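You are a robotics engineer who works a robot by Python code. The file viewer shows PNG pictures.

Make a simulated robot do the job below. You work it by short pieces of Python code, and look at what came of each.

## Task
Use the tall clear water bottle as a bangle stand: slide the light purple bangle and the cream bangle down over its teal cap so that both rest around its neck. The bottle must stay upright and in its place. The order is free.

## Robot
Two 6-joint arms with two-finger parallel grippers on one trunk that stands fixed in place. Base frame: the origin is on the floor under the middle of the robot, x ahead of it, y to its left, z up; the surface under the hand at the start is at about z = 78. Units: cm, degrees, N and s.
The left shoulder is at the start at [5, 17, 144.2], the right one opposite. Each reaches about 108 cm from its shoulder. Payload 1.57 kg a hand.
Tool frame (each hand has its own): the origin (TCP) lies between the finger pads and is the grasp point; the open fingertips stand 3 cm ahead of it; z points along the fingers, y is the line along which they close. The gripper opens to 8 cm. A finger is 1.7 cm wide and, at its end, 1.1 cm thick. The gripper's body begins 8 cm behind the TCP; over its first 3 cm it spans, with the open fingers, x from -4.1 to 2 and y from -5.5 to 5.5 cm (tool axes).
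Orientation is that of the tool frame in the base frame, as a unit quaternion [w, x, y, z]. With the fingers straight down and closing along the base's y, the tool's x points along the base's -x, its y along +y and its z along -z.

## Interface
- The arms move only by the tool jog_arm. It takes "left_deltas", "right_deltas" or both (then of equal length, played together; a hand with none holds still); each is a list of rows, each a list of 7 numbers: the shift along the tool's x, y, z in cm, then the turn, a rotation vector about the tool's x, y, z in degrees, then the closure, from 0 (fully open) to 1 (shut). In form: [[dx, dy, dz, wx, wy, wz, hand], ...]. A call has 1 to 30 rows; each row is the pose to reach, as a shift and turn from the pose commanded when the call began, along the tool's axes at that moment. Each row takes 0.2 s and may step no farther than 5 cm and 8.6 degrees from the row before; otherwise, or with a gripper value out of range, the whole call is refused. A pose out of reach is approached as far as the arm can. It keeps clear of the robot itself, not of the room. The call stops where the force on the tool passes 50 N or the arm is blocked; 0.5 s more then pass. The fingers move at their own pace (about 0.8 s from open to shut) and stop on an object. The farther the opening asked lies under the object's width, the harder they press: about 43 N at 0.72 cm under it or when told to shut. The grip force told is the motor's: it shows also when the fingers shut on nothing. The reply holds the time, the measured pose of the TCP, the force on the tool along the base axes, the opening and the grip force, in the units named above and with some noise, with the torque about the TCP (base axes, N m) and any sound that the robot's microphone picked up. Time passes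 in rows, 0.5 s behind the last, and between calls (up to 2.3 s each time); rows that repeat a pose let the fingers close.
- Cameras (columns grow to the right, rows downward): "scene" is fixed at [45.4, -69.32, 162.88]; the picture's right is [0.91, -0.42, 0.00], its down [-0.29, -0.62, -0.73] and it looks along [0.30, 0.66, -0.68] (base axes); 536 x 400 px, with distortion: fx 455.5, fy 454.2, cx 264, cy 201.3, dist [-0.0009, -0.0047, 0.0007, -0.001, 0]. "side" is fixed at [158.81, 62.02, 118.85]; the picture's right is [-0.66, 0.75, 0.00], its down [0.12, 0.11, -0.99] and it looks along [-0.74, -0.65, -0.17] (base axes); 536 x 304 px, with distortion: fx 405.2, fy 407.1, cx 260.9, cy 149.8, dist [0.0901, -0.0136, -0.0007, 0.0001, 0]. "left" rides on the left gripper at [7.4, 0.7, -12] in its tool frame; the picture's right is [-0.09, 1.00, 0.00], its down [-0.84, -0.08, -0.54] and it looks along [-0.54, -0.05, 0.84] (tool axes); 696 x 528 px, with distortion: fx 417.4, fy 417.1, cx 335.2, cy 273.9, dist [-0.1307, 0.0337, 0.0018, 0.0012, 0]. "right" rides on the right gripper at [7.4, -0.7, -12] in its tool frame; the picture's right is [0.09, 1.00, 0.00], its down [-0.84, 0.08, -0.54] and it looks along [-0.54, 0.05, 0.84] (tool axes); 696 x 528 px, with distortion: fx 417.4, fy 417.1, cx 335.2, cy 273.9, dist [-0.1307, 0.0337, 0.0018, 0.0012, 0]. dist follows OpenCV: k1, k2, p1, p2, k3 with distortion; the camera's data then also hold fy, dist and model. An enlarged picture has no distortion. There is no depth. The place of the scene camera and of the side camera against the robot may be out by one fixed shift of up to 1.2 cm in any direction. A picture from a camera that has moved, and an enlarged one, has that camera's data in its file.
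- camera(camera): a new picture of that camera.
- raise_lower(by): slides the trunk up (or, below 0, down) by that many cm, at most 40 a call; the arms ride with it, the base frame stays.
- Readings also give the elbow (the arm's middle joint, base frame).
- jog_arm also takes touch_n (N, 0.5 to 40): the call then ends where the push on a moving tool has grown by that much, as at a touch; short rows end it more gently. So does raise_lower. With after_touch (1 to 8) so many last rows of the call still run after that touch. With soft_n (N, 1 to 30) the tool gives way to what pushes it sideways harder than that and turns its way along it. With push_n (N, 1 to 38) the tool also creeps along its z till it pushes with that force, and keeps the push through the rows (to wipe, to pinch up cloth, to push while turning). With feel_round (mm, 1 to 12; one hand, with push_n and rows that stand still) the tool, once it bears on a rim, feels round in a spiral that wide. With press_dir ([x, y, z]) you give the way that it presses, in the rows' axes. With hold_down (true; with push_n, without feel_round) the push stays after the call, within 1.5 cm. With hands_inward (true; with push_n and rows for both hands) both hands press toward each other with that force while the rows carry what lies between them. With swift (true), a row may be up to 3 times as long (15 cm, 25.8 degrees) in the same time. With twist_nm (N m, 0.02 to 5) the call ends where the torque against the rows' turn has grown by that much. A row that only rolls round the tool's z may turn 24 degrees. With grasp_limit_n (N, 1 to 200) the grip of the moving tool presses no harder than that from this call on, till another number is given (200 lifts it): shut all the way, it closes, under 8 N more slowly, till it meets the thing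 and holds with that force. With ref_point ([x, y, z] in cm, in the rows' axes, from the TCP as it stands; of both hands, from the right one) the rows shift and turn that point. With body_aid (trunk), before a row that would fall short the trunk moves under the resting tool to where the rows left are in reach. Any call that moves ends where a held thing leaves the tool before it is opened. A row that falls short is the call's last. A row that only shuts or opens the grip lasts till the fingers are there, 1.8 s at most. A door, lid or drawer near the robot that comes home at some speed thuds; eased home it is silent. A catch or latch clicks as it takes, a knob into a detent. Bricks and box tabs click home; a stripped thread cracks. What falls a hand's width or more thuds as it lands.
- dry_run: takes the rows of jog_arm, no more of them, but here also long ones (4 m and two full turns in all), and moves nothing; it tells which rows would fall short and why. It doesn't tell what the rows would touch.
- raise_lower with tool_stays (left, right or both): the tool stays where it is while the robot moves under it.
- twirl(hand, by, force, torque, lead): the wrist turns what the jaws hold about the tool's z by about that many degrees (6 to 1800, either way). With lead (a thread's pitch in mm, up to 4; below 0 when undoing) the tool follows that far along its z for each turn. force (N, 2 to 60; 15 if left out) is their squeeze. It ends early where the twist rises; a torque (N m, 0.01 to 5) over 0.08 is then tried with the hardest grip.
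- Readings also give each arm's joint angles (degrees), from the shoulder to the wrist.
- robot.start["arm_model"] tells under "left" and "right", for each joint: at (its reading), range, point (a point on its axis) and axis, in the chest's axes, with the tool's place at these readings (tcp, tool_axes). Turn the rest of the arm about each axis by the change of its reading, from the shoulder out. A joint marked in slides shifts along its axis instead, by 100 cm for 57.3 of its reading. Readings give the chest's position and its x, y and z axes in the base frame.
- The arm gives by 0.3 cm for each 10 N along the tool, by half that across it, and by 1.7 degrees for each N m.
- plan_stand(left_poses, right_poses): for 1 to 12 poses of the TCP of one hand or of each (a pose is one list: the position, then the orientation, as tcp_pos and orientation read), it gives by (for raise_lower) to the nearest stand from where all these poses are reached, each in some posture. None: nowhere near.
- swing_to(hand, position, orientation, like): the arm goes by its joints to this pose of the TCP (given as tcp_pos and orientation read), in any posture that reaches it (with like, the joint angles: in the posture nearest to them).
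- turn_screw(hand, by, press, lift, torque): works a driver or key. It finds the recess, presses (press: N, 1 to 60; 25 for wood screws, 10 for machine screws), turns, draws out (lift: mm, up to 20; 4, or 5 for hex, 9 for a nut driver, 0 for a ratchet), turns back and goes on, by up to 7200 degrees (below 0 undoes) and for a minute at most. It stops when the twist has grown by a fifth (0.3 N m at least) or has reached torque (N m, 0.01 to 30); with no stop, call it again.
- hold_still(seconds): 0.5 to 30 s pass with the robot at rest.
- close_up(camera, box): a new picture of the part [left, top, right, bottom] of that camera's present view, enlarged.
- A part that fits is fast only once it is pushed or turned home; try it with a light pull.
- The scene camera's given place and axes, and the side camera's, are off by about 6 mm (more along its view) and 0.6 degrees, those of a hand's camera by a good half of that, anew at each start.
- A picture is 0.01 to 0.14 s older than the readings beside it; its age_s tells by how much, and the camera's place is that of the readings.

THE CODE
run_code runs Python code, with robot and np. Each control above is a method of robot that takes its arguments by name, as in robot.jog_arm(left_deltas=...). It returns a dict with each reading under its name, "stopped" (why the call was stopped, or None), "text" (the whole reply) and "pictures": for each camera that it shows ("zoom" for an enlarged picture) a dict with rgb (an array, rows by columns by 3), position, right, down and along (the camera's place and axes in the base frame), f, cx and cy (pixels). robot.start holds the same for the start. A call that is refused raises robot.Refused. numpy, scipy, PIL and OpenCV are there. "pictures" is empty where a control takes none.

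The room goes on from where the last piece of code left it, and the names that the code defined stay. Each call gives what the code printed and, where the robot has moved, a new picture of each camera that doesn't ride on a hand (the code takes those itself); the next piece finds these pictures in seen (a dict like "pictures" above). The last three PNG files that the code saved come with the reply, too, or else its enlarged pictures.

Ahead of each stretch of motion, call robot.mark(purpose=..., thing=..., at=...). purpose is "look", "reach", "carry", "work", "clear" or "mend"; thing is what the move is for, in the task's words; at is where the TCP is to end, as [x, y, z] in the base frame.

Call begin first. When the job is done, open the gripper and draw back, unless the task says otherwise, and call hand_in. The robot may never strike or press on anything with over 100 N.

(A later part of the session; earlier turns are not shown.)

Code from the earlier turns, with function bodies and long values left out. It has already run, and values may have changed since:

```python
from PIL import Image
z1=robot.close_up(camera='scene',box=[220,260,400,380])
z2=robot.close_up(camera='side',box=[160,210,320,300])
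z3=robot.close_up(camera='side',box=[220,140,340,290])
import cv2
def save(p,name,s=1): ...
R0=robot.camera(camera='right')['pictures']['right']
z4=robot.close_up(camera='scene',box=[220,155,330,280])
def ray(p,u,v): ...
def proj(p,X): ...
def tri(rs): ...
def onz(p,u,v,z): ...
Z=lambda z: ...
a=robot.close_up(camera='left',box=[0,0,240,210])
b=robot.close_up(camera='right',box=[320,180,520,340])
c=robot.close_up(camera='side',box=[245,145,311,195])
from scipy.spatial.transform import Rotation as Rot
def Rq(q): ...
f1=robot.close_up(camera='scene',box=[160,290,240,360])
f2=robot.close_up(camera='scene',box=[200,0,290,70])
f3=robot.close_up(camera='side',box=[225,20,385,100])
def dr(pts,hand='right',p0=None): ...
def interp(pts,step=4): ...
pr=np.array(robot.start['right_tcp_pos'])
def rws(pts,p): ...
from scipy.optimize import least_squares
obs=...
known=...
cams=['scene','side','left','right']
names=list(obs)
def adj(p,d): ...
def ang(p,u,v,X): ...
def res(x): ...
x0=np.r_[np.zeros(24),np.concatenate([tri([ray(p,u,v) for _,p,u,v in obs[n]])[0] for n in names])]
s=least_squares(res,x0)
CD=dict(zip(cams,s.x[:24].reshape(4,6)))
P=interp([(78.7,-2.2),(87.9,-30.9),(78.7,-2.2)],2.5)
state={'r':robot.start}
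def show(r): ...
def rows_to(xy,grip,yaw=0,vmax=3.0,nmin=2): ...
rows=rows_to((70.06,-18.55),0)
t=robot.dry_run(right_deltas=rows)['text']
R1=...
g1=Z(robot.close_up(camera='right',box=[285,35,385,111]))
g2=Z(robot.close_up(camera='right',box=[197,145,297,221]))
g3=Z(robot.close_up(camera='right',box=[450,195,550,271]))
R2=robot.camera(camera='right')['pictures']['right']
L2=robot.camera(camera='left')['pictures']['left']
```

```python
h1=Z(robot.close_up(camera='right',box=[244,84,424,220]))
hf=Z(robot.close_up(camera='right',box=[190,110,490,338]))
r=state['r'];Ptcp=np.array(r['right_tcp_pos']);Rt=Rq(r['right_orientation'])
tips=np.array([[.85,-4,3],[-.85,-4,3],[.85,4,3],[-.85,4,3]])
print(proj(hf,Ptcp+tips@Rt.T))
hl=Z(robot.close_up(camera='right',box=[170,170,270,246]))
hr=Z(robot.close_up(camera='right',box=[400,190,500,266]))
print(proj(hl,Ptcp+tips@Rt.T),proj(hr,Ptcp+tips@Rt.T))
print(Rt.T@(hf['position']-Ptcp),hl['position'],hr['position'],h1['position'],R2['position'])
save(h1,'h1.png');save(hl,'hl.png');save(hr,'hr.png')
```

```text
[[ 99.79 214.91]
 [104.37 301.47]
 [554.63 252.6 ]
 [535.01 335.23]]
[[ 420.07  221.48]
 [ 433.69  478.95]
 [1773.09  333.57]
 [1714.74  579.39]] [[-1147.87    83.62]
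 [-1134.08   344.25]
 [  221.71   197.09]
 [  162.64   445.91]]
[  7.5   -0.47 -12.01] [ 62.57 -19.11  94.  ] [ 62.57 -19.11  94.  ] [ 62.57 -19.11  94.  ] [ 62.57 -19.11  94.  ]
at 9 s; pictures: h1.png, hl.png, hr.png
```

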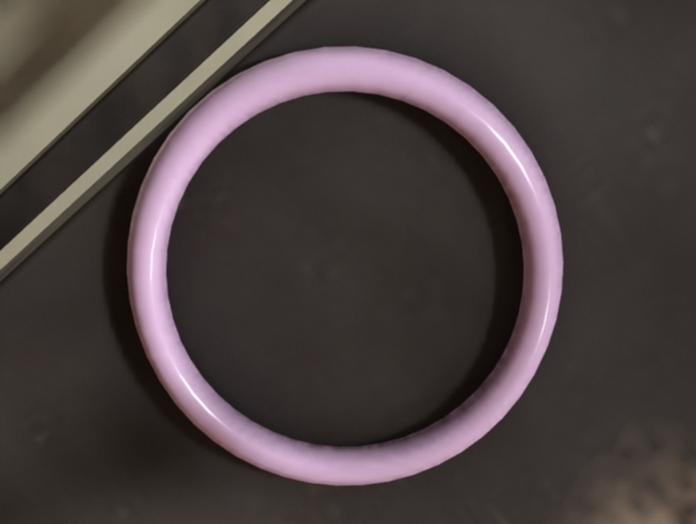

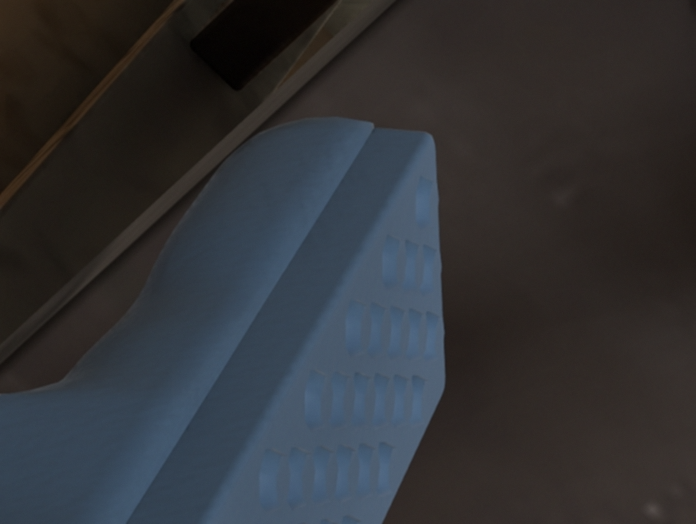

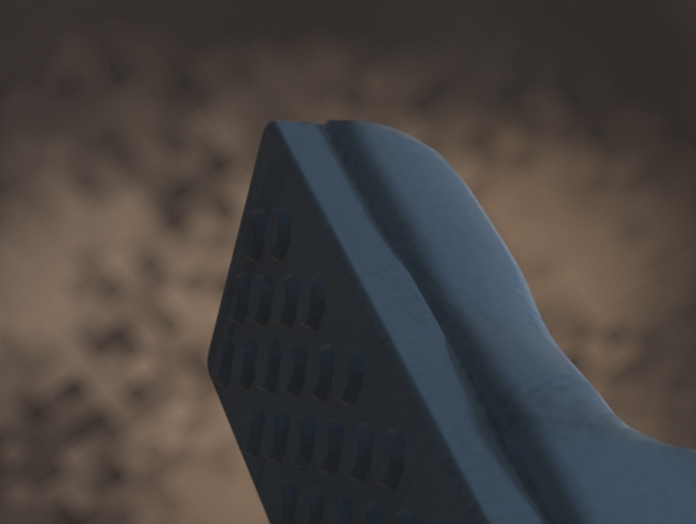

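```python
def ringpts(p,thr=None,mask=None):
    g=cv2.GaussianBlur(p['rgb'],(0,0),1.0)[:,:,0]
    if thr is None: thr=95
    m=(g>thr).astype(np.uint8)
    if mask is not None: m&=mask.astype(np.uint8)
    cs,hh=cv2.findContours(m,cv2.RETR_CCOMP,cv2.CHAIN_APPROX_NONE)
    i=max([i for i in range(len(cs)) if hh[0][i][3]>=0],key=lambda i:cv2.contourArea(cs[i]))
    return cs[hh[0][i][3]][::6,0].astype(float),cs[i][::6,0].astype(float)
def fitring(p,z,pts):
    out=[]
    for c_ in pts:
        X=np.array([onz(p,u,v,z)[:2] for u,v in c_])
        s=least_squares(lambda x:np.linalg.norm(X-x[:2],axis=1)-x[2],[*X.mean(0),3],loss='cauchy',f_scale=.05)
        out.append(s.x)
    return np.array(out)
def pm(p): 
    r=cv2.GaussianBlur(p['rgb'],(0,0),1.0).astype(int);return r[:,:,2]>r[:,:,1]-2
def centre_px(p,z,mask=None):
    f=fitring(p,z,ringpts(p,mask=mask));print(f.ravel())
    return tuple(proj(p,[*f[:,:2].mean(0),z])[0])
obs['purple']=obs['purple'][:3]+[('right',g1,*centre_px(g1,70.6,pm(g1))),('right',h1,*centre_px(h1,70.6,pm(h1)))]
obs['cream']=obs['cream'][:4]+[('right',g2,*centre_px(g2,70.6))]
capo=np.array([[232,315],[260,232],[320,183],[380,169],[440,185],[481,255],[460,320],[400,373],[335,392],[265,375]],float)
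f=fitring(g3,101.27,[capo]);print(f)
obs['cap']=obs['cap'][:3]+[('right',g3,*proj(g3,[*f[0,:2],101.27])[0])]
obs['tc1']=obs['tc1'][:2]+[('right',R1,371,11)]
obs['tab']=[('scene',Z(z1),268,76),('side',Z(z2),252,146),('right',R1,357.5,170),('right',R2,385,357)]
names=list(obs)
TC=hl['position']-Rt@np.array([7.4,-0.7,-12]);print('tcp from camera',TC)
tipobs=[(TC+Rt@t_,'right',p_,u,v) for t_,(p_,u,v) in zip(tips,[(hl,434,130),(hl,446,388),(hr,270,118),(hr,206,367)])]
def res2(x):
    r=list(res(x));D=x[18:24]
    for X,cm,p,u,v in tipobs: r+=list(ang(adj(p,D),u,v,X)/0.2)
    return np.array(r)
x0=np.r_[np.zeros(24),np.concatenate([tri([ray(p,u,v) for _,p,u,v in obs[n]])[0] for n in names])]
for fn in (res,res2):
    s=least_squares(fn,x0);print(s.cost)
    CD=dict(zip(cams,s.x[:24].reshape(4,6)));print(CD);XS=dict(zip(names,s.x[24:].reshape(-1,3)));print(XS)
    print('sd',np.sqrt(np.diag(np.linalg.inv(s.jac.T@s.jac)))[18:33])
print(fitring(adj(h1,CD['right']),XS['purple'][2],ringpts(h1,mask=pm(h1))))
print(fitring(adj(g2,CD['right']),XS['cream'][2],ringpts(g2)))
```

```text
[ 69.69 -18.76   3.37  69.7  -18.74   2.81]
[ 69.57 -18.59   3.35  69.56 -18.54   2.79]
[ 88.49 -31.78   4.07  90.34 -34.1    0.41]
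[[78.08 -2.75  1.68]]
tcp from camera [ 69.94 -18.4   81.99]
223.61743653470336
{'scene': array([-0.4 , -1.01,  1.51, -0.67,  0.7 , -0.19]), 'side': array([ 1.09,  0.21,  0.85,  0.03,  0.22, -0.28]), 'left': array([ 0.04,  0.36,  0.58,  0.2 , -0.34, -0.53]), 'right': array([ 0.14,  0.02, -0.51,  0.83,  0.42, -1.71])}
{'purple': array([ 69.58, -18.42,  69.99]), 'cream': array([ 87.75, -32.08,  70.01]), 'cap': array([ 78.42,  -2.72, 100.97]), 'tc1': array([ 61.19, -13.88,  68.25]), 'cc1': array([ 58.86, -23.06,  78.2 ]), 'brush': array([ 60.07, -33.36,  78.81]), 'tab': array([ 82.68, -14.04,  72.39])}
sd [0.15 0.15 0.16 0.08 0.09 0.14 0.15 0.15 0.2  0.18 0.17 0.2  0.13 0.13
 0.12]
246.6093649830946
{'scene': array([-0.55, -0.79,  1.25, -0.65,  0.22, -0.16]), 'side': array([ 1.06,  0.17,  1.14, -0.11, -0.04, -0.27]), 'left': array([ 0.34,  0.48,  0.61,  0.09, -0.47, -0.39]), 'right': array([ 0.62,  0.07, -0.14,  0.77,  0.42, -1.34])}
{'purple': array([ 70.1 , -18.35,  70.23]), 'cream': array([ 88.27, -31.88,  70.39]), 'cap': array([ 78.83,  -2.55, 101.19]), 'tc1': array([ 61.61, -13.85,  68.59]), 'cc1': array([ 59.43, -22.74,  77.91]), 'brush': array([ 60.57, -33.23,  79.  ]), 'tab': array([ 83.17, -13.89,  72.72])}
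sd [0.05 0.04 0.09 0.08 0.09 0.13 0.07 0.04 0.18 0.13 0.1  0.17 0.08 0.08
 0.11]
[[ 70.08 -18.36   3.37]
 [ 70.08 -18.31   2.81]]
[[ 88.18 -31.5    4.02]
 [ 89.99 -33.58   0.47]]
at 9 s; pictures: none, as the robot has not moved
```

```python
def fitring2(p,z,c0,mask,Ro=3.36,Ri=2.8,tol=.27):
    m=mask.astype(np.uint8)
    cs,_=cv2.findContours(m,cv2.RETR_LIST,cv2.CHAIN_APPROX_NONE)
    pts=np.concatenate([c_[::4,0] for c_ in cs if len(c_)>100]).astype(float)
    X=np.array([onz(p,u,v,z)[:2] for u,v in pts])
    def rr(x):
        d=np.linalg.norm(X-x[:2],axis=1);return np.where(d>(x[2]+x[3])/2,d-x[2],d-x[3])
    s=least_squares(lambda x:np.linalg.norm(X-x,axis=1)-(Ro+Ri)/2,c0,loss='cauchy',f_scale=.5)
    s=least_squares(rr,[*s.x,Ro,Ri],loss='cauchy',f_scale=.04)
    return s.x
def cm_(p):
    r=cv2.GaussianBlur(p['rgb'],(0,0),1.0).astype(int);return (r[:,:,0]>105)&(r[:,:,0]>r[:,:,2]+15)
f=fitring2(g2,70.6,[87.3,-31.3],cm_(g2));print(f)
obs['cream']=obs['cream'][:4]+[('right',g2,*proj(g2,[f[0],f[1],70.6])[0])]
obs['tc1']=[obs['tc1'][0],obs['tc1'][2]]
for fn in (res,res2):
    s=least_squares(fn,x0);print(s.cost)
    CD=dict(zip(cams,s.x[:24].reshape(4,6)));print(CD);XS=dict(zip(names,s.x[24:].reshape(-1,3)));print(XS)
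print(fitring(adj(h1,CD['right']),XS['purple'][2],ringpts(h1,mask=pm(h1))))
print(fitring2(adj(g2,CD['right']),XS['cream'][2],[87.3,-31.3],cm_(g2)))
for i in range(4):
    q=robot.camera(camera='right');print({k:v for k,v in q.items() if 'right' in k},q['pictures']['right']['position'])
save(g2,'g2.png')
```

```text
[ 87.23 -31.25   3.38   2.8 ]
6.531932599069967
{'scene': array([-0.24, -0.68,  0.39, -0.25,  0.45, -0.05]), 'side': array([-0.1 , -0.05,  0.67,  0.1 ,  0.38, -0.05]), 'left': array([ 0.17,  0.02, -0.02,  0.21,  0.03,  0.09]), 'right': array([ 0.27, -0.  ,  0.17,  0.23,  0.11,  0.16])}
{'purple': array([ 69.88, -18.45,  70.48]), 'cream': array([ 87.5 , -30.99,  70.48]), 'cap': array([ 78.38,  -2.43, 101.2 ]), 'tc1': array([ 61.17, -14.37,  70.17]), 'cc1': array([ 58.82, -22.99,  78.74]), 'brush': array([ 60.28, -33.2 ,  79.35]), 'tab': array([ 82.84, -13.67,  73.05])}
9.044403705271481
{'scene': array([-0.3 , -0.64,  0.3 , -0.26,  0.32, -0.06]), 'side': array([ 0.17,  0.01,  0.69,  0.09,  0.34, -0.09]), 'left': array([ 0.25, -0.  , -0.03,  0.26, -0.03,  0.13]), 'right': array([0.48, 0.02, 0.04, 0.22, 0.11, 0.23])}
{'purple': array([ 70.06, -18.43,  70.43]), 'cream': array([ 87.68, -30.94,  70.43]), 'cap': array([ 78.51,  -2.43, 101.16]), 'tc1': array([ 61.36, -14.36,  70.11]), 'cc1': array([ 58.97, -23.  ,  78.73]), 'brush': array([ 60.44, -33.18,  79.31]), 'tab': array([ 83.01, -13.64,  72.97])}
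[[ 70.06 -18.44   3.37]
 [ 70.05 -18.4    2.81]]
[ 87.68 -30.91   3.38   2.8 ]
{} [ 62.57 -19.11  94.  ]
{} [ 62.57 -19.11  94.  ]
{} [ 62.57 -19.11  94.  ]
{} [ 62.57 -19.11  94.  ]
at 9 s; pictures: g2.png
```

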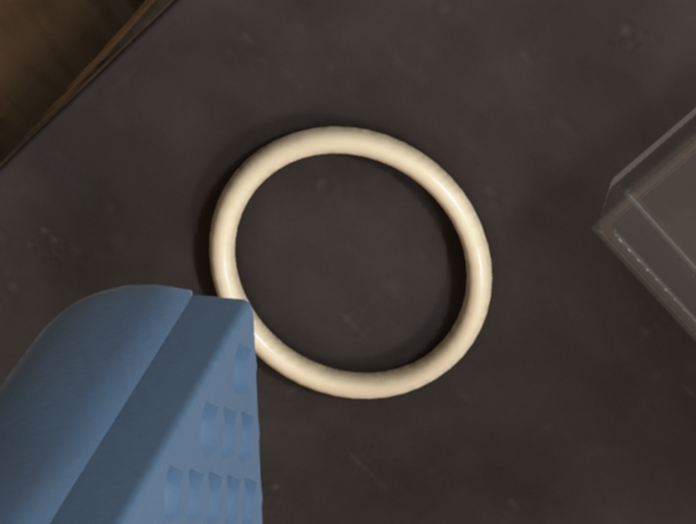

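```python
robot.mark(purpose='reach',thing='light purple bangle',at=[70.0,-18.45,73.15])
show(robot.raise_lower(by=-8.83,touch_n=4))
R3=robot.camera(camera='right')['pictures']['right'];save(R3,'R3.png');print(R3['position'])
k1=Z(robot.close_up(camera='right',box=[200,110,480,322]));save(k1,'k1.png')
def pmask(p):
    r=cv2.GaussianBlur(p['rgb'],(0,0),1.0).astype(int);return (r[:,:,0]>90)&(r[:,:,2]>r[:,:,1]+3)&(r[:,:,0]>r[:,:,1]+8)
print(fitring2(adj(k1,CD['right']),70.43,[70,-18.4],pmask(k1)))
k2=Z(robot.close_up(camera='side',box=[220,220,290,260]));save(k2,'k2.png')
```

```text
None {'time_s': 14.8, 'right_tcp_pos': [69.95, -18.45, 73.17], 'right_orientation': [-0.001, -0.001, 1.0, 0.0], 'right_force': [-0.5, -0.1, -0.6], 'right_finger_gap': 8.0, 'right_finger_force': 0.0, 'left_tcp_pos': [79.39, 16.91, 73.23], 'left_force': [-0.6, 0.0, 0.8]}
[ 62.6  -19.2   85.23]
[ 70.07 -18.44   3.37   2.83]
at 15 s; pictures: scene, side, R3.png, k1.png, k2.png
```

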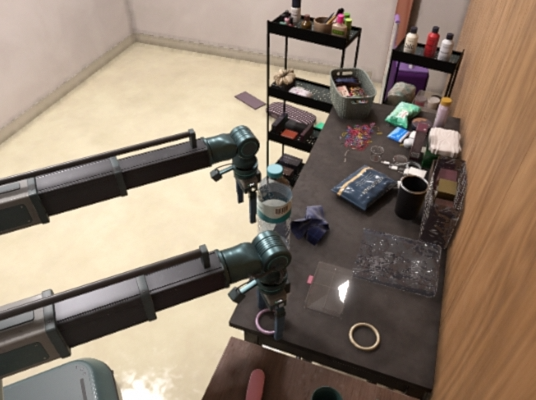

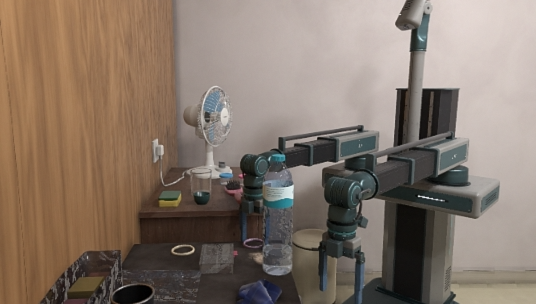

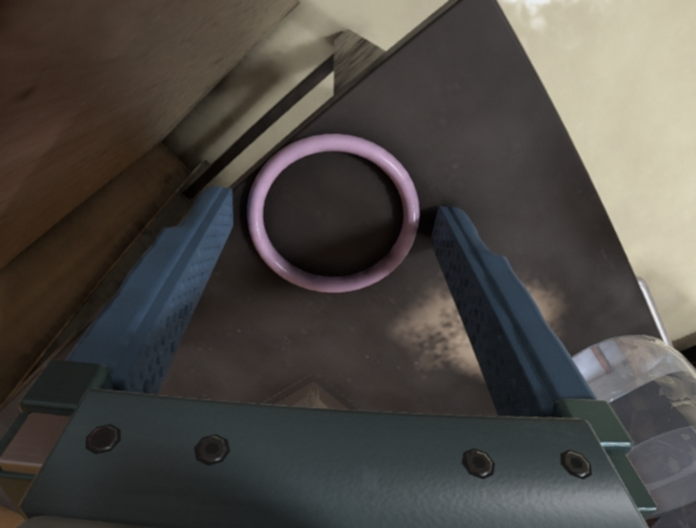

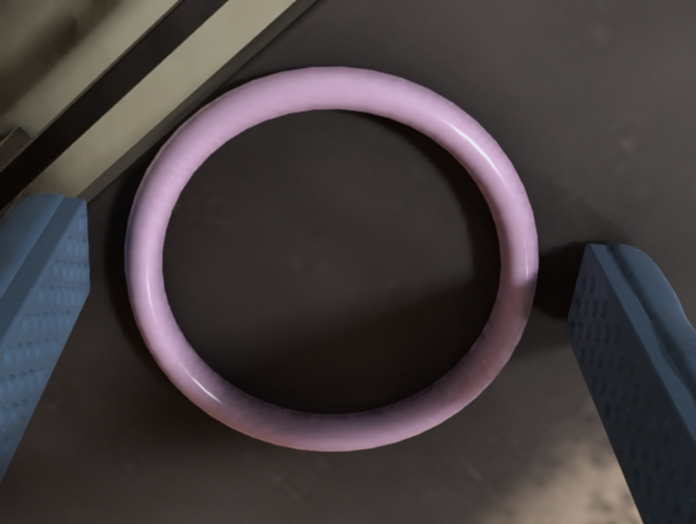

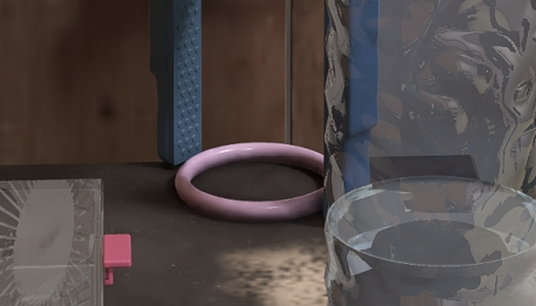

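```python
def overlay(p,ptsets,name,s=2):
    im=cv2.resize(p['rgb'],None,fx=s,fy=s,interpolation=cv2.INTER_CUBIC).copy()
    for P in ptsets:
        for u,v in proj(p,P): cv2.circle(im,(int((u+.5)*s),int((v+.5)*s)),2,(0,255,0),-1)
    Image.fromarray(im).save(name)
def circ(c_,R,n=48):
    t=np.linspace(0,2*np.pi,n,endpoint=False);return np.array(c_)+R*np.stack([np.cos(t),np.sin(t),0*t],1)
T=np.array([69.97,-18.47,73.2])
overlay(adj(k2,CD['side']),[circ([70.06,-18.43,70.43],3.09),T+tips@Rt.T],'o1.png')
k3=Z(robot.close_up(camera='scene',box=[235,295,305,347]))
overlay(adj(k3,CD['scene']),[circ([70.06,-18.43,70.43],3.09),T+tips@Rt.T],'o2.png')
```

```text
at 15 s; pictures: o1.png, o2.png
```

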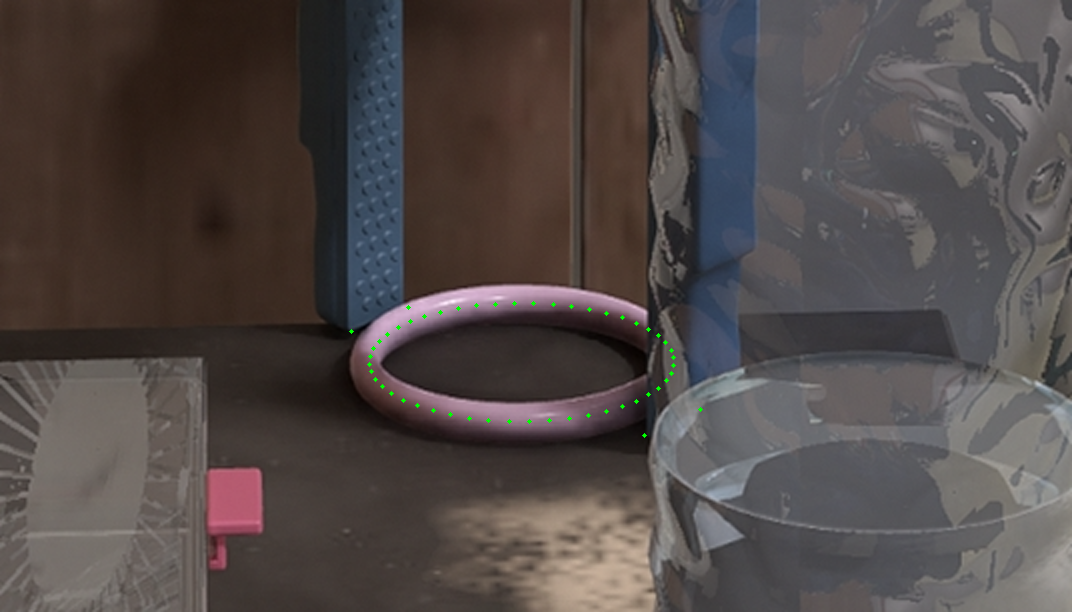

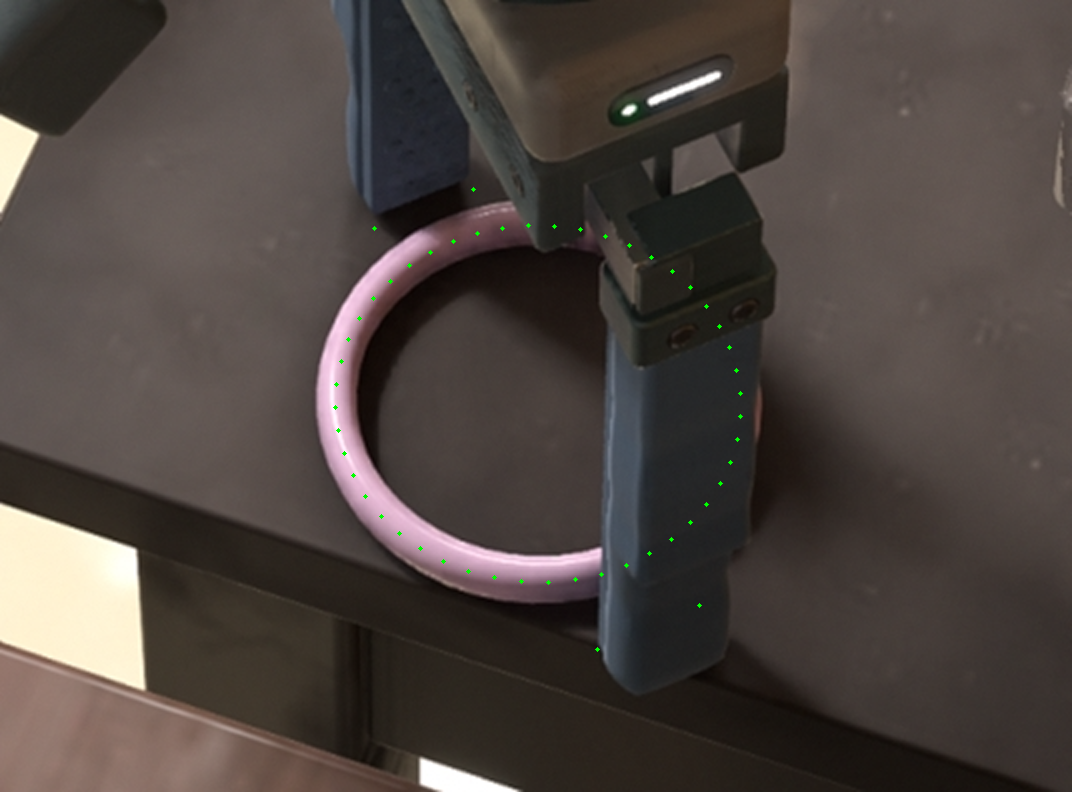

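```python
show(robot.raise_lower(by=-0.15,touch_n=3))
show(robot.jog_arm(right_deltas=[[0,0,0,0,0,0,1]],grasp_limit_n=12))
k1=Z(robot.close_up(camera='right',box=[200,110,480,322]));save(k1,'k1.png');print(k1['position'])
print(fitring2(adj(k1,CD['right']),70.43,[70,-18.4],pmask(k1)))
k2=Z(robot.close_up(camera='side',box=[220,220,290,260]));save(k2,'k2.png')
```

```text
None {'time_s': 15.6, 'right_tcp_pos': [69.95, -18.47, 72.91], 'right_orientation': [-0.001, -0.001, 1.0, 0.0], 'right_force': [0.1, 0.2, -0.6], 'right_finger_gap': 8.0, 'right_finger_force': 0.1, 'left_tcp_pos': [79.44, 17.02, 72.92], 'left_force': [0.4, -0.1, -0.3]}
None {'time_s': 17.3, 'right_tcp_pos': [70.07, -18.43, 73.21], 'right_orientation': [-0.001, -0.001, 1.0, -0.001], 'right_force': [0.5, 0.0, 1.6], 'right_finger_gap': 6.82, 'right_finger_force': 11.4, 'left_tcp_pos': [79.44, 17.03, 72.92], 'left_force': [-0.4, -0.5, -0.3]}
[ 62.58 -19.14  85.24]
[ 70.15 -18.37   3.41   2.85]
at 17 s; pictures: scene, side, k1.png, k2.png
```

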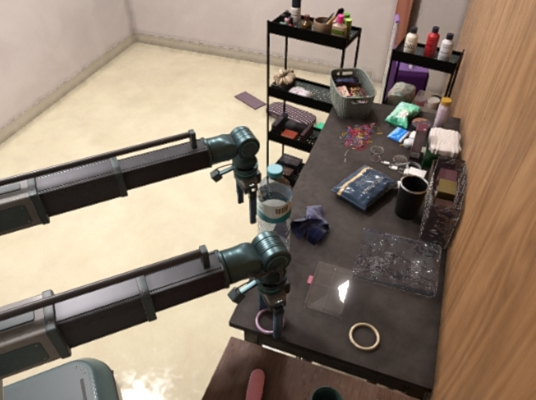

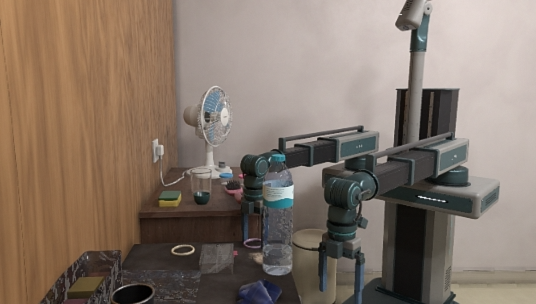

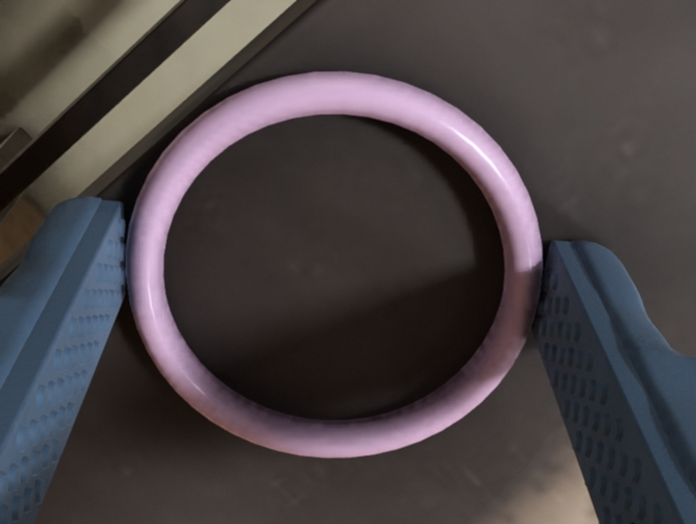

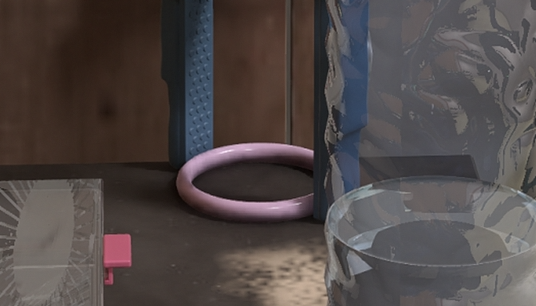

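```python
robot.mark(purpose='carry',thing='light purple bangle',at=[78.4,-2.45,100.0])
show(robot.raise_lower(by=33.2))
R4=robot.camera(camera='right')['pictures']['right'];save(R4,'R4.png');print(R4['position'])
k1=Z(robot.close_up(camera='right',box=[200,110,480,322]))
zt=R4['position'][2]-12
print(fitring2(adj(k1,CD['right']),zt-2.62,[70,-18.4],pmask(k1)))
k2=Z(robot.close_up(camera='side',box=[225,125,325,190]));save(k2,'k2.png')
# bottle profile from the first side close-up
cs_=adj(c,CD['side']);cap=XS['cap']
def onaxis(p,u,v):
    o,d=ray(p,u,v);n=(cap-o)*[1,1,0];n/=np.linalg.norm(n);return o+d*((cap-o)@n)/(d@n)
for v,ul,ur in [(63,228,311),(93,228,311),(105,237,303),(130,217,321),(150,200,337),(170,189,348),(200,180,358),(235,173,364)]:
    A,B=onaxis(cs_,ul,v),onaxis(cs_,ur,v);print((A+B)/2,np.linalg.norm(A-B)/2)
save(Z(c),'c.png',2)
```

```text
None {'time_s': 21.7, 'right_tcp_pos': [70.02, -18.7, 106.23], 'right_orientation': [-0.001, -0.001, 1.0, -0.001], 'right_force': [0.1, -0.1, 0.0], 'right_finger_gap': 6.82, 'right_finger_force': 11.0, 'left_tcp_pos': [79.39, 17.01, 106.21], 'left_force': [-0.7, -1.1, 0.5]}
[ 62.67 -19.23 118.39]
[ 70.09 -18.53   3.35   2.74]
Traceback (most recent call last):
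  File "code17", line 10, in <module>
    cs_=adj(c,CD['side']);cap=XS['cap']
  File "code8", line 16, in adj
    q['position']=p['position']+d[:3]
                  ~^^^^^^^^^^^^
KeyError: 'position'
at 22 s; pictures: scene, side, R4.png, k2.png
```

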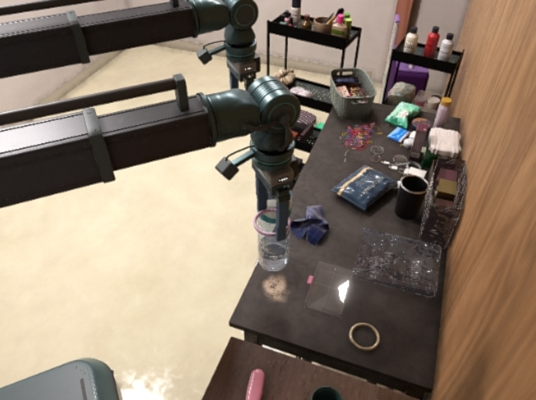

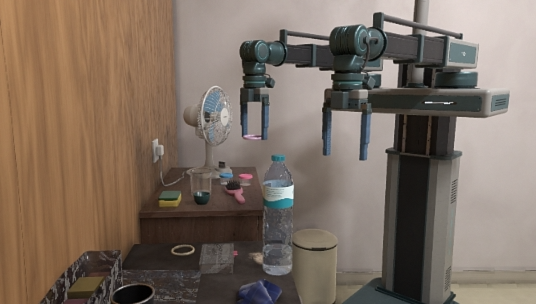

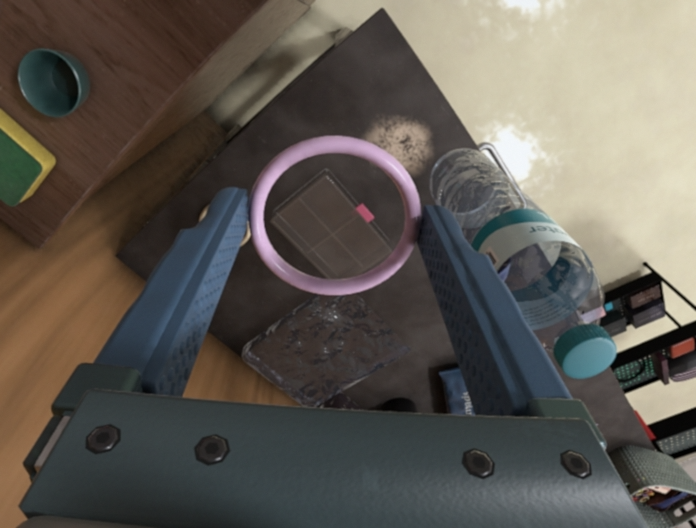

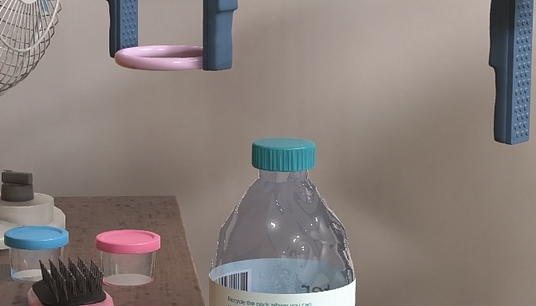

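```python
cs_=adj(Z(c),CD['side']);cap=XS['cap']
def onaxis(p,u,v):
    o,d=ray(p,u,v);n=(cap-o)*[1,1,0];n/=np.linalg.norm(n);return o+d*((cap-o)@n)/(d@n)
for v,ul,ur in [(63,228,311),(93,228,311),(105,237,303),(130,217,321),(150,202,337),(170,190,348),(200,181,358),(235,173,364)]:
    A,B=onaxis(cs_,ul,v),onaxis(cs_,ur,v);print((A+B)/2,np.linalg.norm(A-B)/2)
m1=Z(robot.close_up(camera='right',box=[535,312,635,388]))
overlay(adj(m1,CD['right']),[circ(cap,1.7)],'o1.png',1)
overlay(cs_,[circ(cap,1.7),circ([cap[0],cap[1],97.7],2.8)],'o2.png',2)
print(robot.dry_run(right_deltas=rows_to((78.45,-2.45),1,vmax=2.5))['text'])
```

```text
[ 78.51  -2.44 101.15] 1.7396469921845588
[78.5  -2.42 99.87] 1.743101241705851
[78.49 -2.4  99.36] 1.3871569615415602
[78.51 -2.43 98.29] 2.1895300887797933
[78.49 -2.4  97.42] 2.8459063274198813
[78.5  -2.41 96.56] 3.3352605195321465
[78.47 -2.38 95.26] 3.7437459884821385
[78.49 -2.4  93.74] 4.049465444344319
every row is in reach
at 22 s; pictures: scene, side, o1.png, o2.png
```

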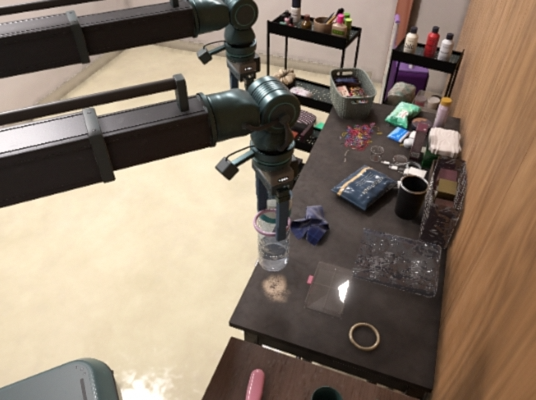

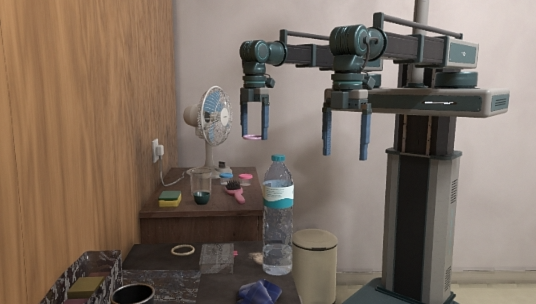

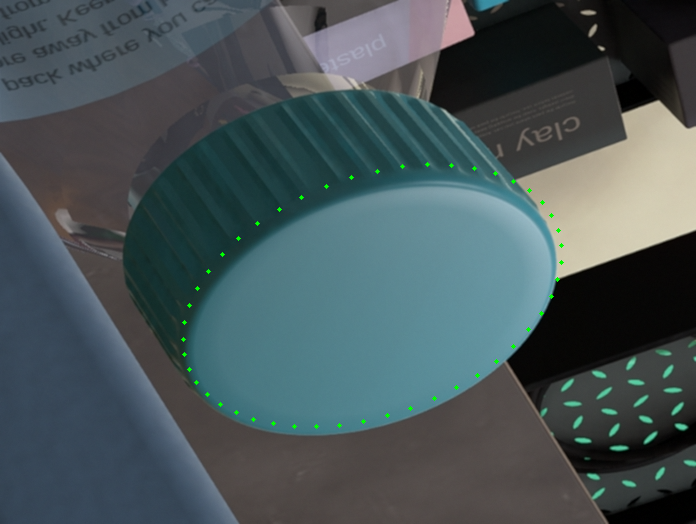

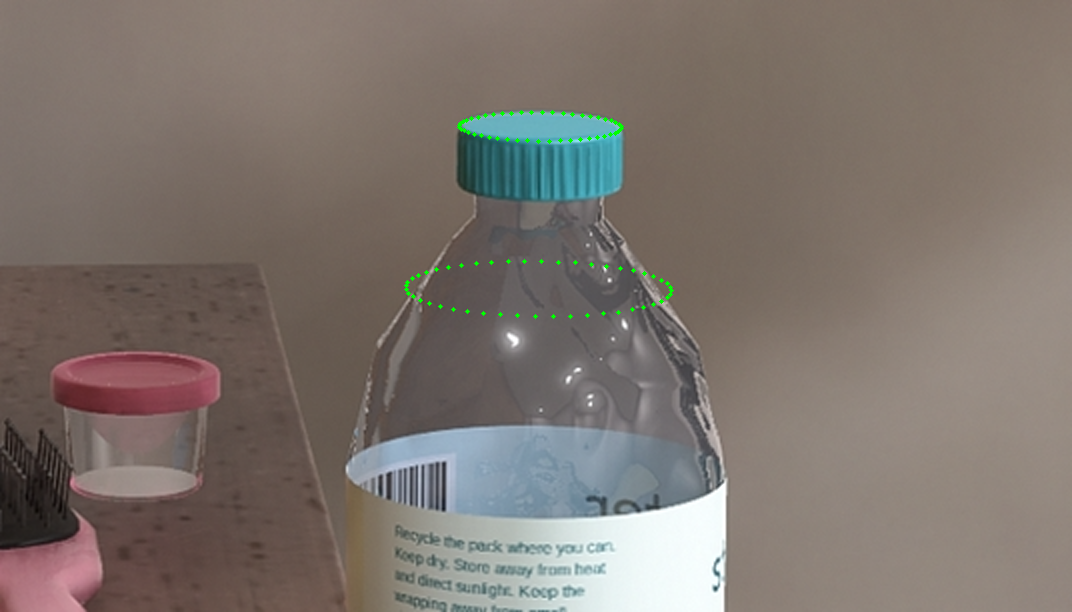

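```python
state['r']=dict(state['r'],right_tcp_pos=[70.02,-18.53,106.3])
robot.mark(purpose='carry',thing='light purple bangle',at=[78.5,-2.47,100.5])
show(robot.jog_arm(right_deltas=rows_to((78.5,-2.47),1,vmax=2.5)))
k1=Z(robot.close_up(camera='right',box=[200,110,480,322]));print(k1['position'])
zt=k1['position'][2]-12
print(fitring2(adj(k1,CD['right']),zt-2.62,[78.5,-2.4],pmask(k1)))
overlay(adj(k1,CD['right']),[circ(cap,1.7)],'o1.png',1)
k2=Z(robot.close_up(camera='side',box=[225,125,325,190]));save(k2,'k2.png')
```

```text
None {'time_s': 24.4, 'right_tcp_pos': [78.39, -2.46, 106.21], 'right_orientation': [-0.001, 0.0, 1.0, 0.002], 'right_force': [-0.2, 0.3, 0.2], 'right_finger_gap': 6.82, 'right_finger_force': 11.2, 'left_tcp_pos': [79.35, 17.0, 106.21], 'left_force': [0.0, 0.3, 0.1]}
[ 71.21  -3.24 118.27]
[78.72 -2.42  3.39  2.84]
at 24 s; pictures: scene, side, o1.png, k2.png
```

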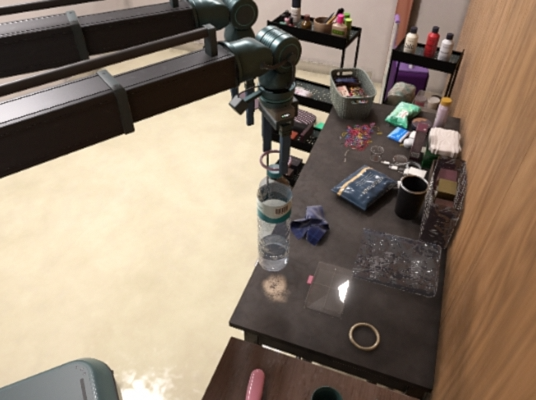

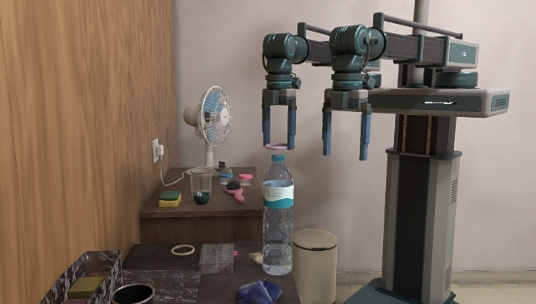

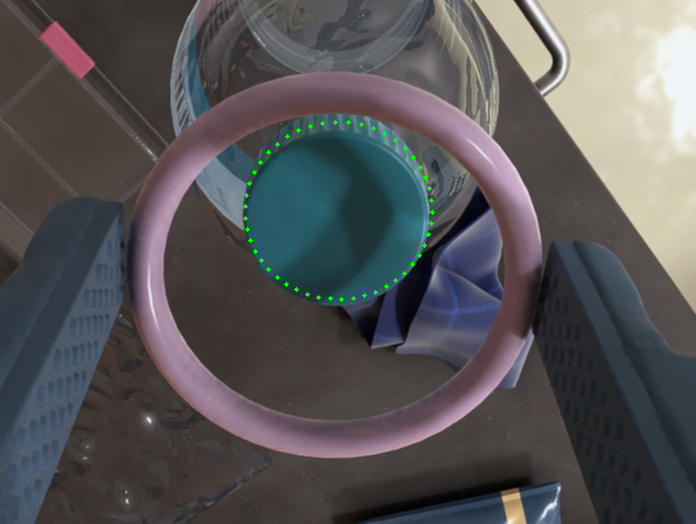

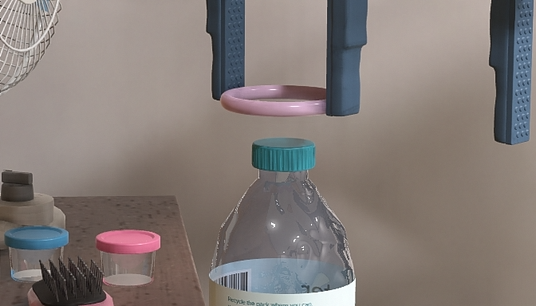

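```python
show(robot.raise_lower(by=-5.7,touch_n=2.5))
k1=Z(robot.close_up(camera='right',box=[170,100,510,358]));print(k1['position']);save(k1,'k1.png')
k2=Z(robot.close_up(camera='side',box=[245,145,311,195]));save(k2,'k2.png',2)
```

```text
None {'time_s': 28.6, 'right_tcp_pos': [78.43, -2.46, 100.57], 'right_orientation': [-0.001, 0.0, 1.0, 0.002], 'right_force': [-1.2, 0.2, -0.2], 'right_finger_gap': 6.82, 'right_finger_force': 11.1, 'left_tcp_pos': [79.34, 17.08, 100.54], 'left_force': [-0.6, 0.6, 0.2]}
[ 71.15  -3.29 112.53]
at 29 s; pictures: scene, side, k1.png, k2.png
```

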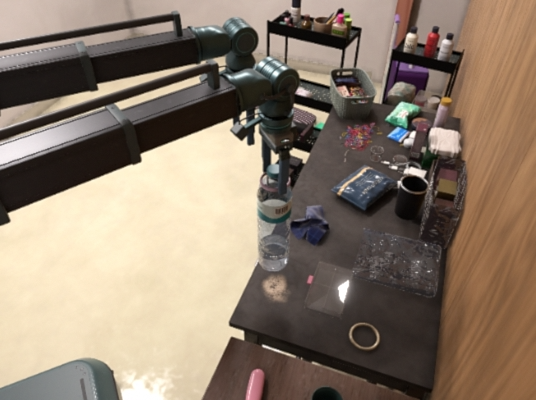

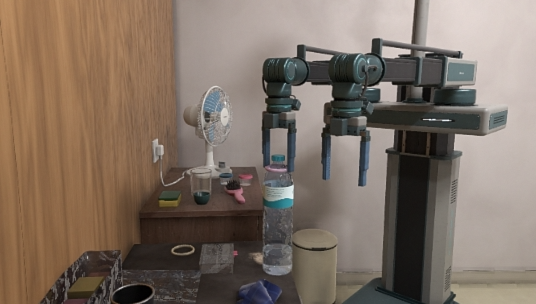

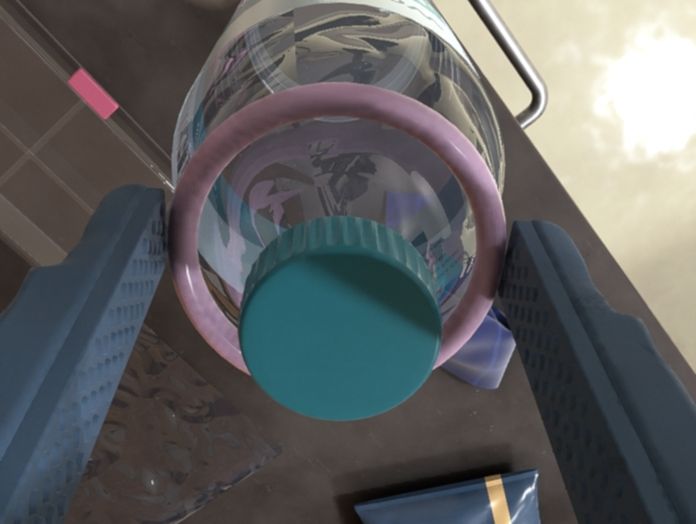

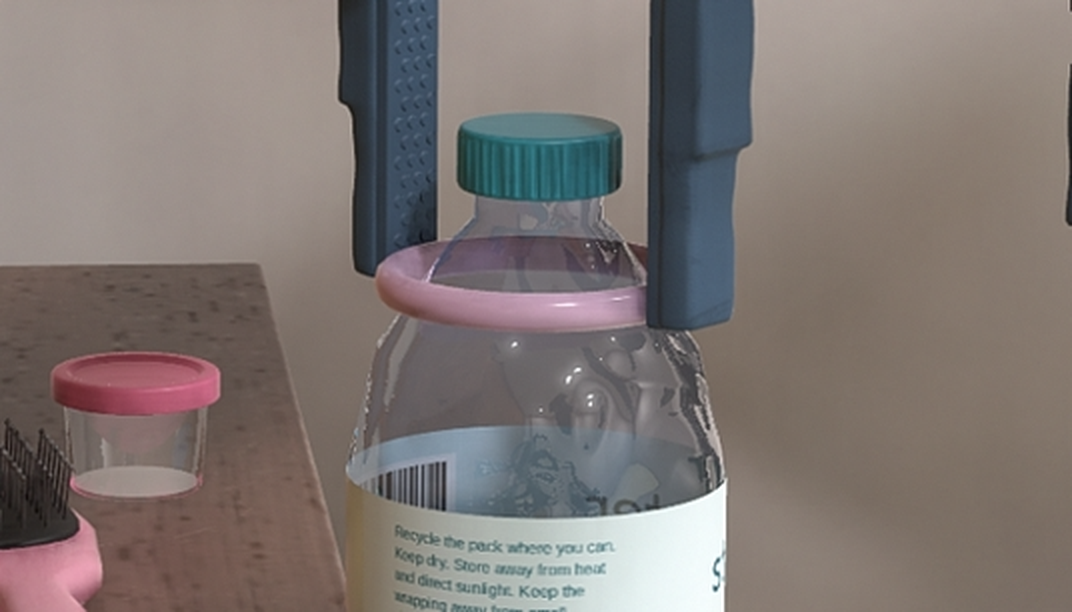

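```python
robot.mark(purpose='clear',thing='light purple bangle',at=[78.5,-2.47,106.0])
show(robot.jog_arm(right_deltas=[[0,0,0,0,0,0,0]]))
if state['r']['right_finger_gap']>7.8:
    show(robot.raise_lower(by=5.5))
R5=robot.camera(camera='right')['pictures']['right'];save(R5,'R5.png');print(R5['position'])
k2=Z(robot.close_up(camera='side',box=[245,145,311,195]))
overlay(adj(k2,CD['side']),[circ(cap,1.7),circ([cap[0],cap[1],97.6],3.09)],'o2.png',2)
ga=adj(g2,CD['right']);print('box corner',onz(ga,594,229,73.3),onz(ga,610,182,70.0))
```

```text
None {'time_s': 29.9, 'right_tcp_pos': [78.45, -2.48, 100.57], 'right_orientation': [-0.001, 0.0, 1.0, 0.002], 'right_force': [-0.2, -0.9, -0.2], 'right_finger_gap': 7.99, 'right_finger_force': 0.2, 'left_tcp_pos': [79.34, 17.07, 100.54], 'left_force': [0.4, -0.2, -0.6]}
None {'time_s': 31.1, 'right_tcp_pos': [78.59, -2.55, 105.97], 'right_orientation': [-0.001, 0.0, 1.0, 0.002], 'right_force': [-0.6, -0.4, -0.1], 'right_finger_gap': 7.99, 'right_finger_force': 0.1, 'left_tcp_pos': [79.38, 17.05, 105.87], 'left_force': [0.2, 0.6, 0.1]}
[ 71.29  -3.34 118.05]
box corner [ 85.14 -24.85  73.3 ] [ 85.14 -24.81  70.  ]
at 31 s; pictures: scene, side, R5.png, o2.png
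```

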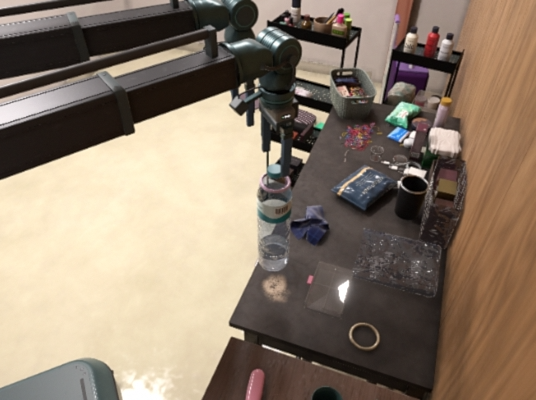

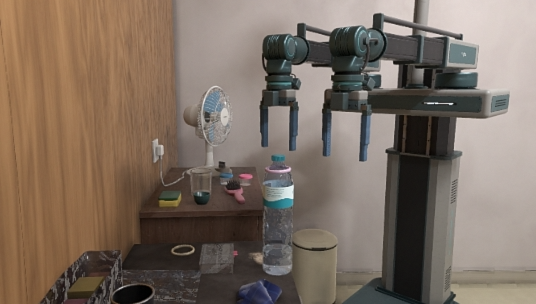

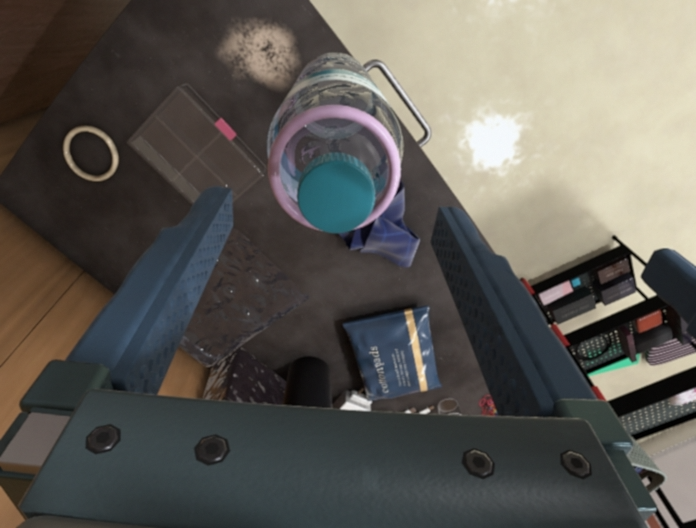

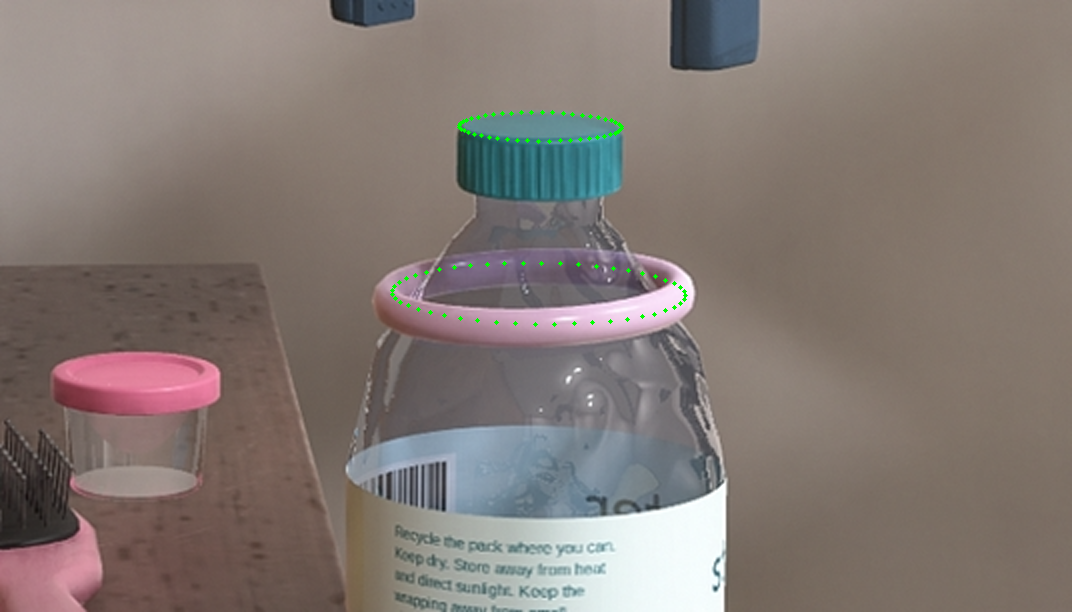

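```python
rows=rows_to((87.72,-30.94),0,vmax=2.8)
t=robot.dry_run(right_deltas=rows)['text'];print(len(rows),t)
if 'every row' in t:
    robot.mark(purpose='reach',thing='cream bangle',at=[87.7,-30.93,73.1])
    show(robot.jog_arm(right_deltas=rows))
    p=state['r']['right_tcp_pos']
    if state['r']['stopped'] is None and np.hypot(p[0]-87.7,p[1]+30.93)<0.6:
        show(robot.raise_lower(by=-29))
    R6=robot.camera(camera='right')['pictures']['right'];save(R6,'R6.png')
    k1=Z(robot.close_up(camera='right',box=[200,80,480,292]));save(k1,'k1.png')
    print('tcp',k1['position']-Rq(state['r']['right_orientation'])@[7.4,-.7,-12])
    print(fitring2(adj(k1,CD['right']),70.43,[87.7,-30.9],cm_(k1)))
```

```text
16 every row is in reach
None {'time_s': 34.6, 'right_tcp_pos': [87.65, -30.9, 106.03], 'right_orientation': [-0.001, -0.001, 1.0, 0.002], 'right_force': [-0.4, 0.5, -0.1], 'right_finger_gap': 7.99, 'right_finger_force': 0.0, 'left_tcp_pos': [79.36, 17.04, 105.88], 'left_force': [-0.5, 0.0, 0.0]}
None {'time_s': 38.3, 'right_tcp_pos': [87.67, -30.91, 77.03], 'right_orientation': [-0.001, 0.0, 1.0, 0.002], 'right_force': [0.5, 0.0, -0.4], 'right_finger_gap': 7.99, 'right_finger_force': 0.2, 'left_tcp_pos': [79.37, 16.97, 76.92], 'left_force': [-0.6, -0.7, 0.6]}
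tcp [ 87.73 -30.87  76.89]
[ 87.8  -30.97   3.34   2.84]
at 38 s; pictures: scene, side, R6.png, k1.png
```

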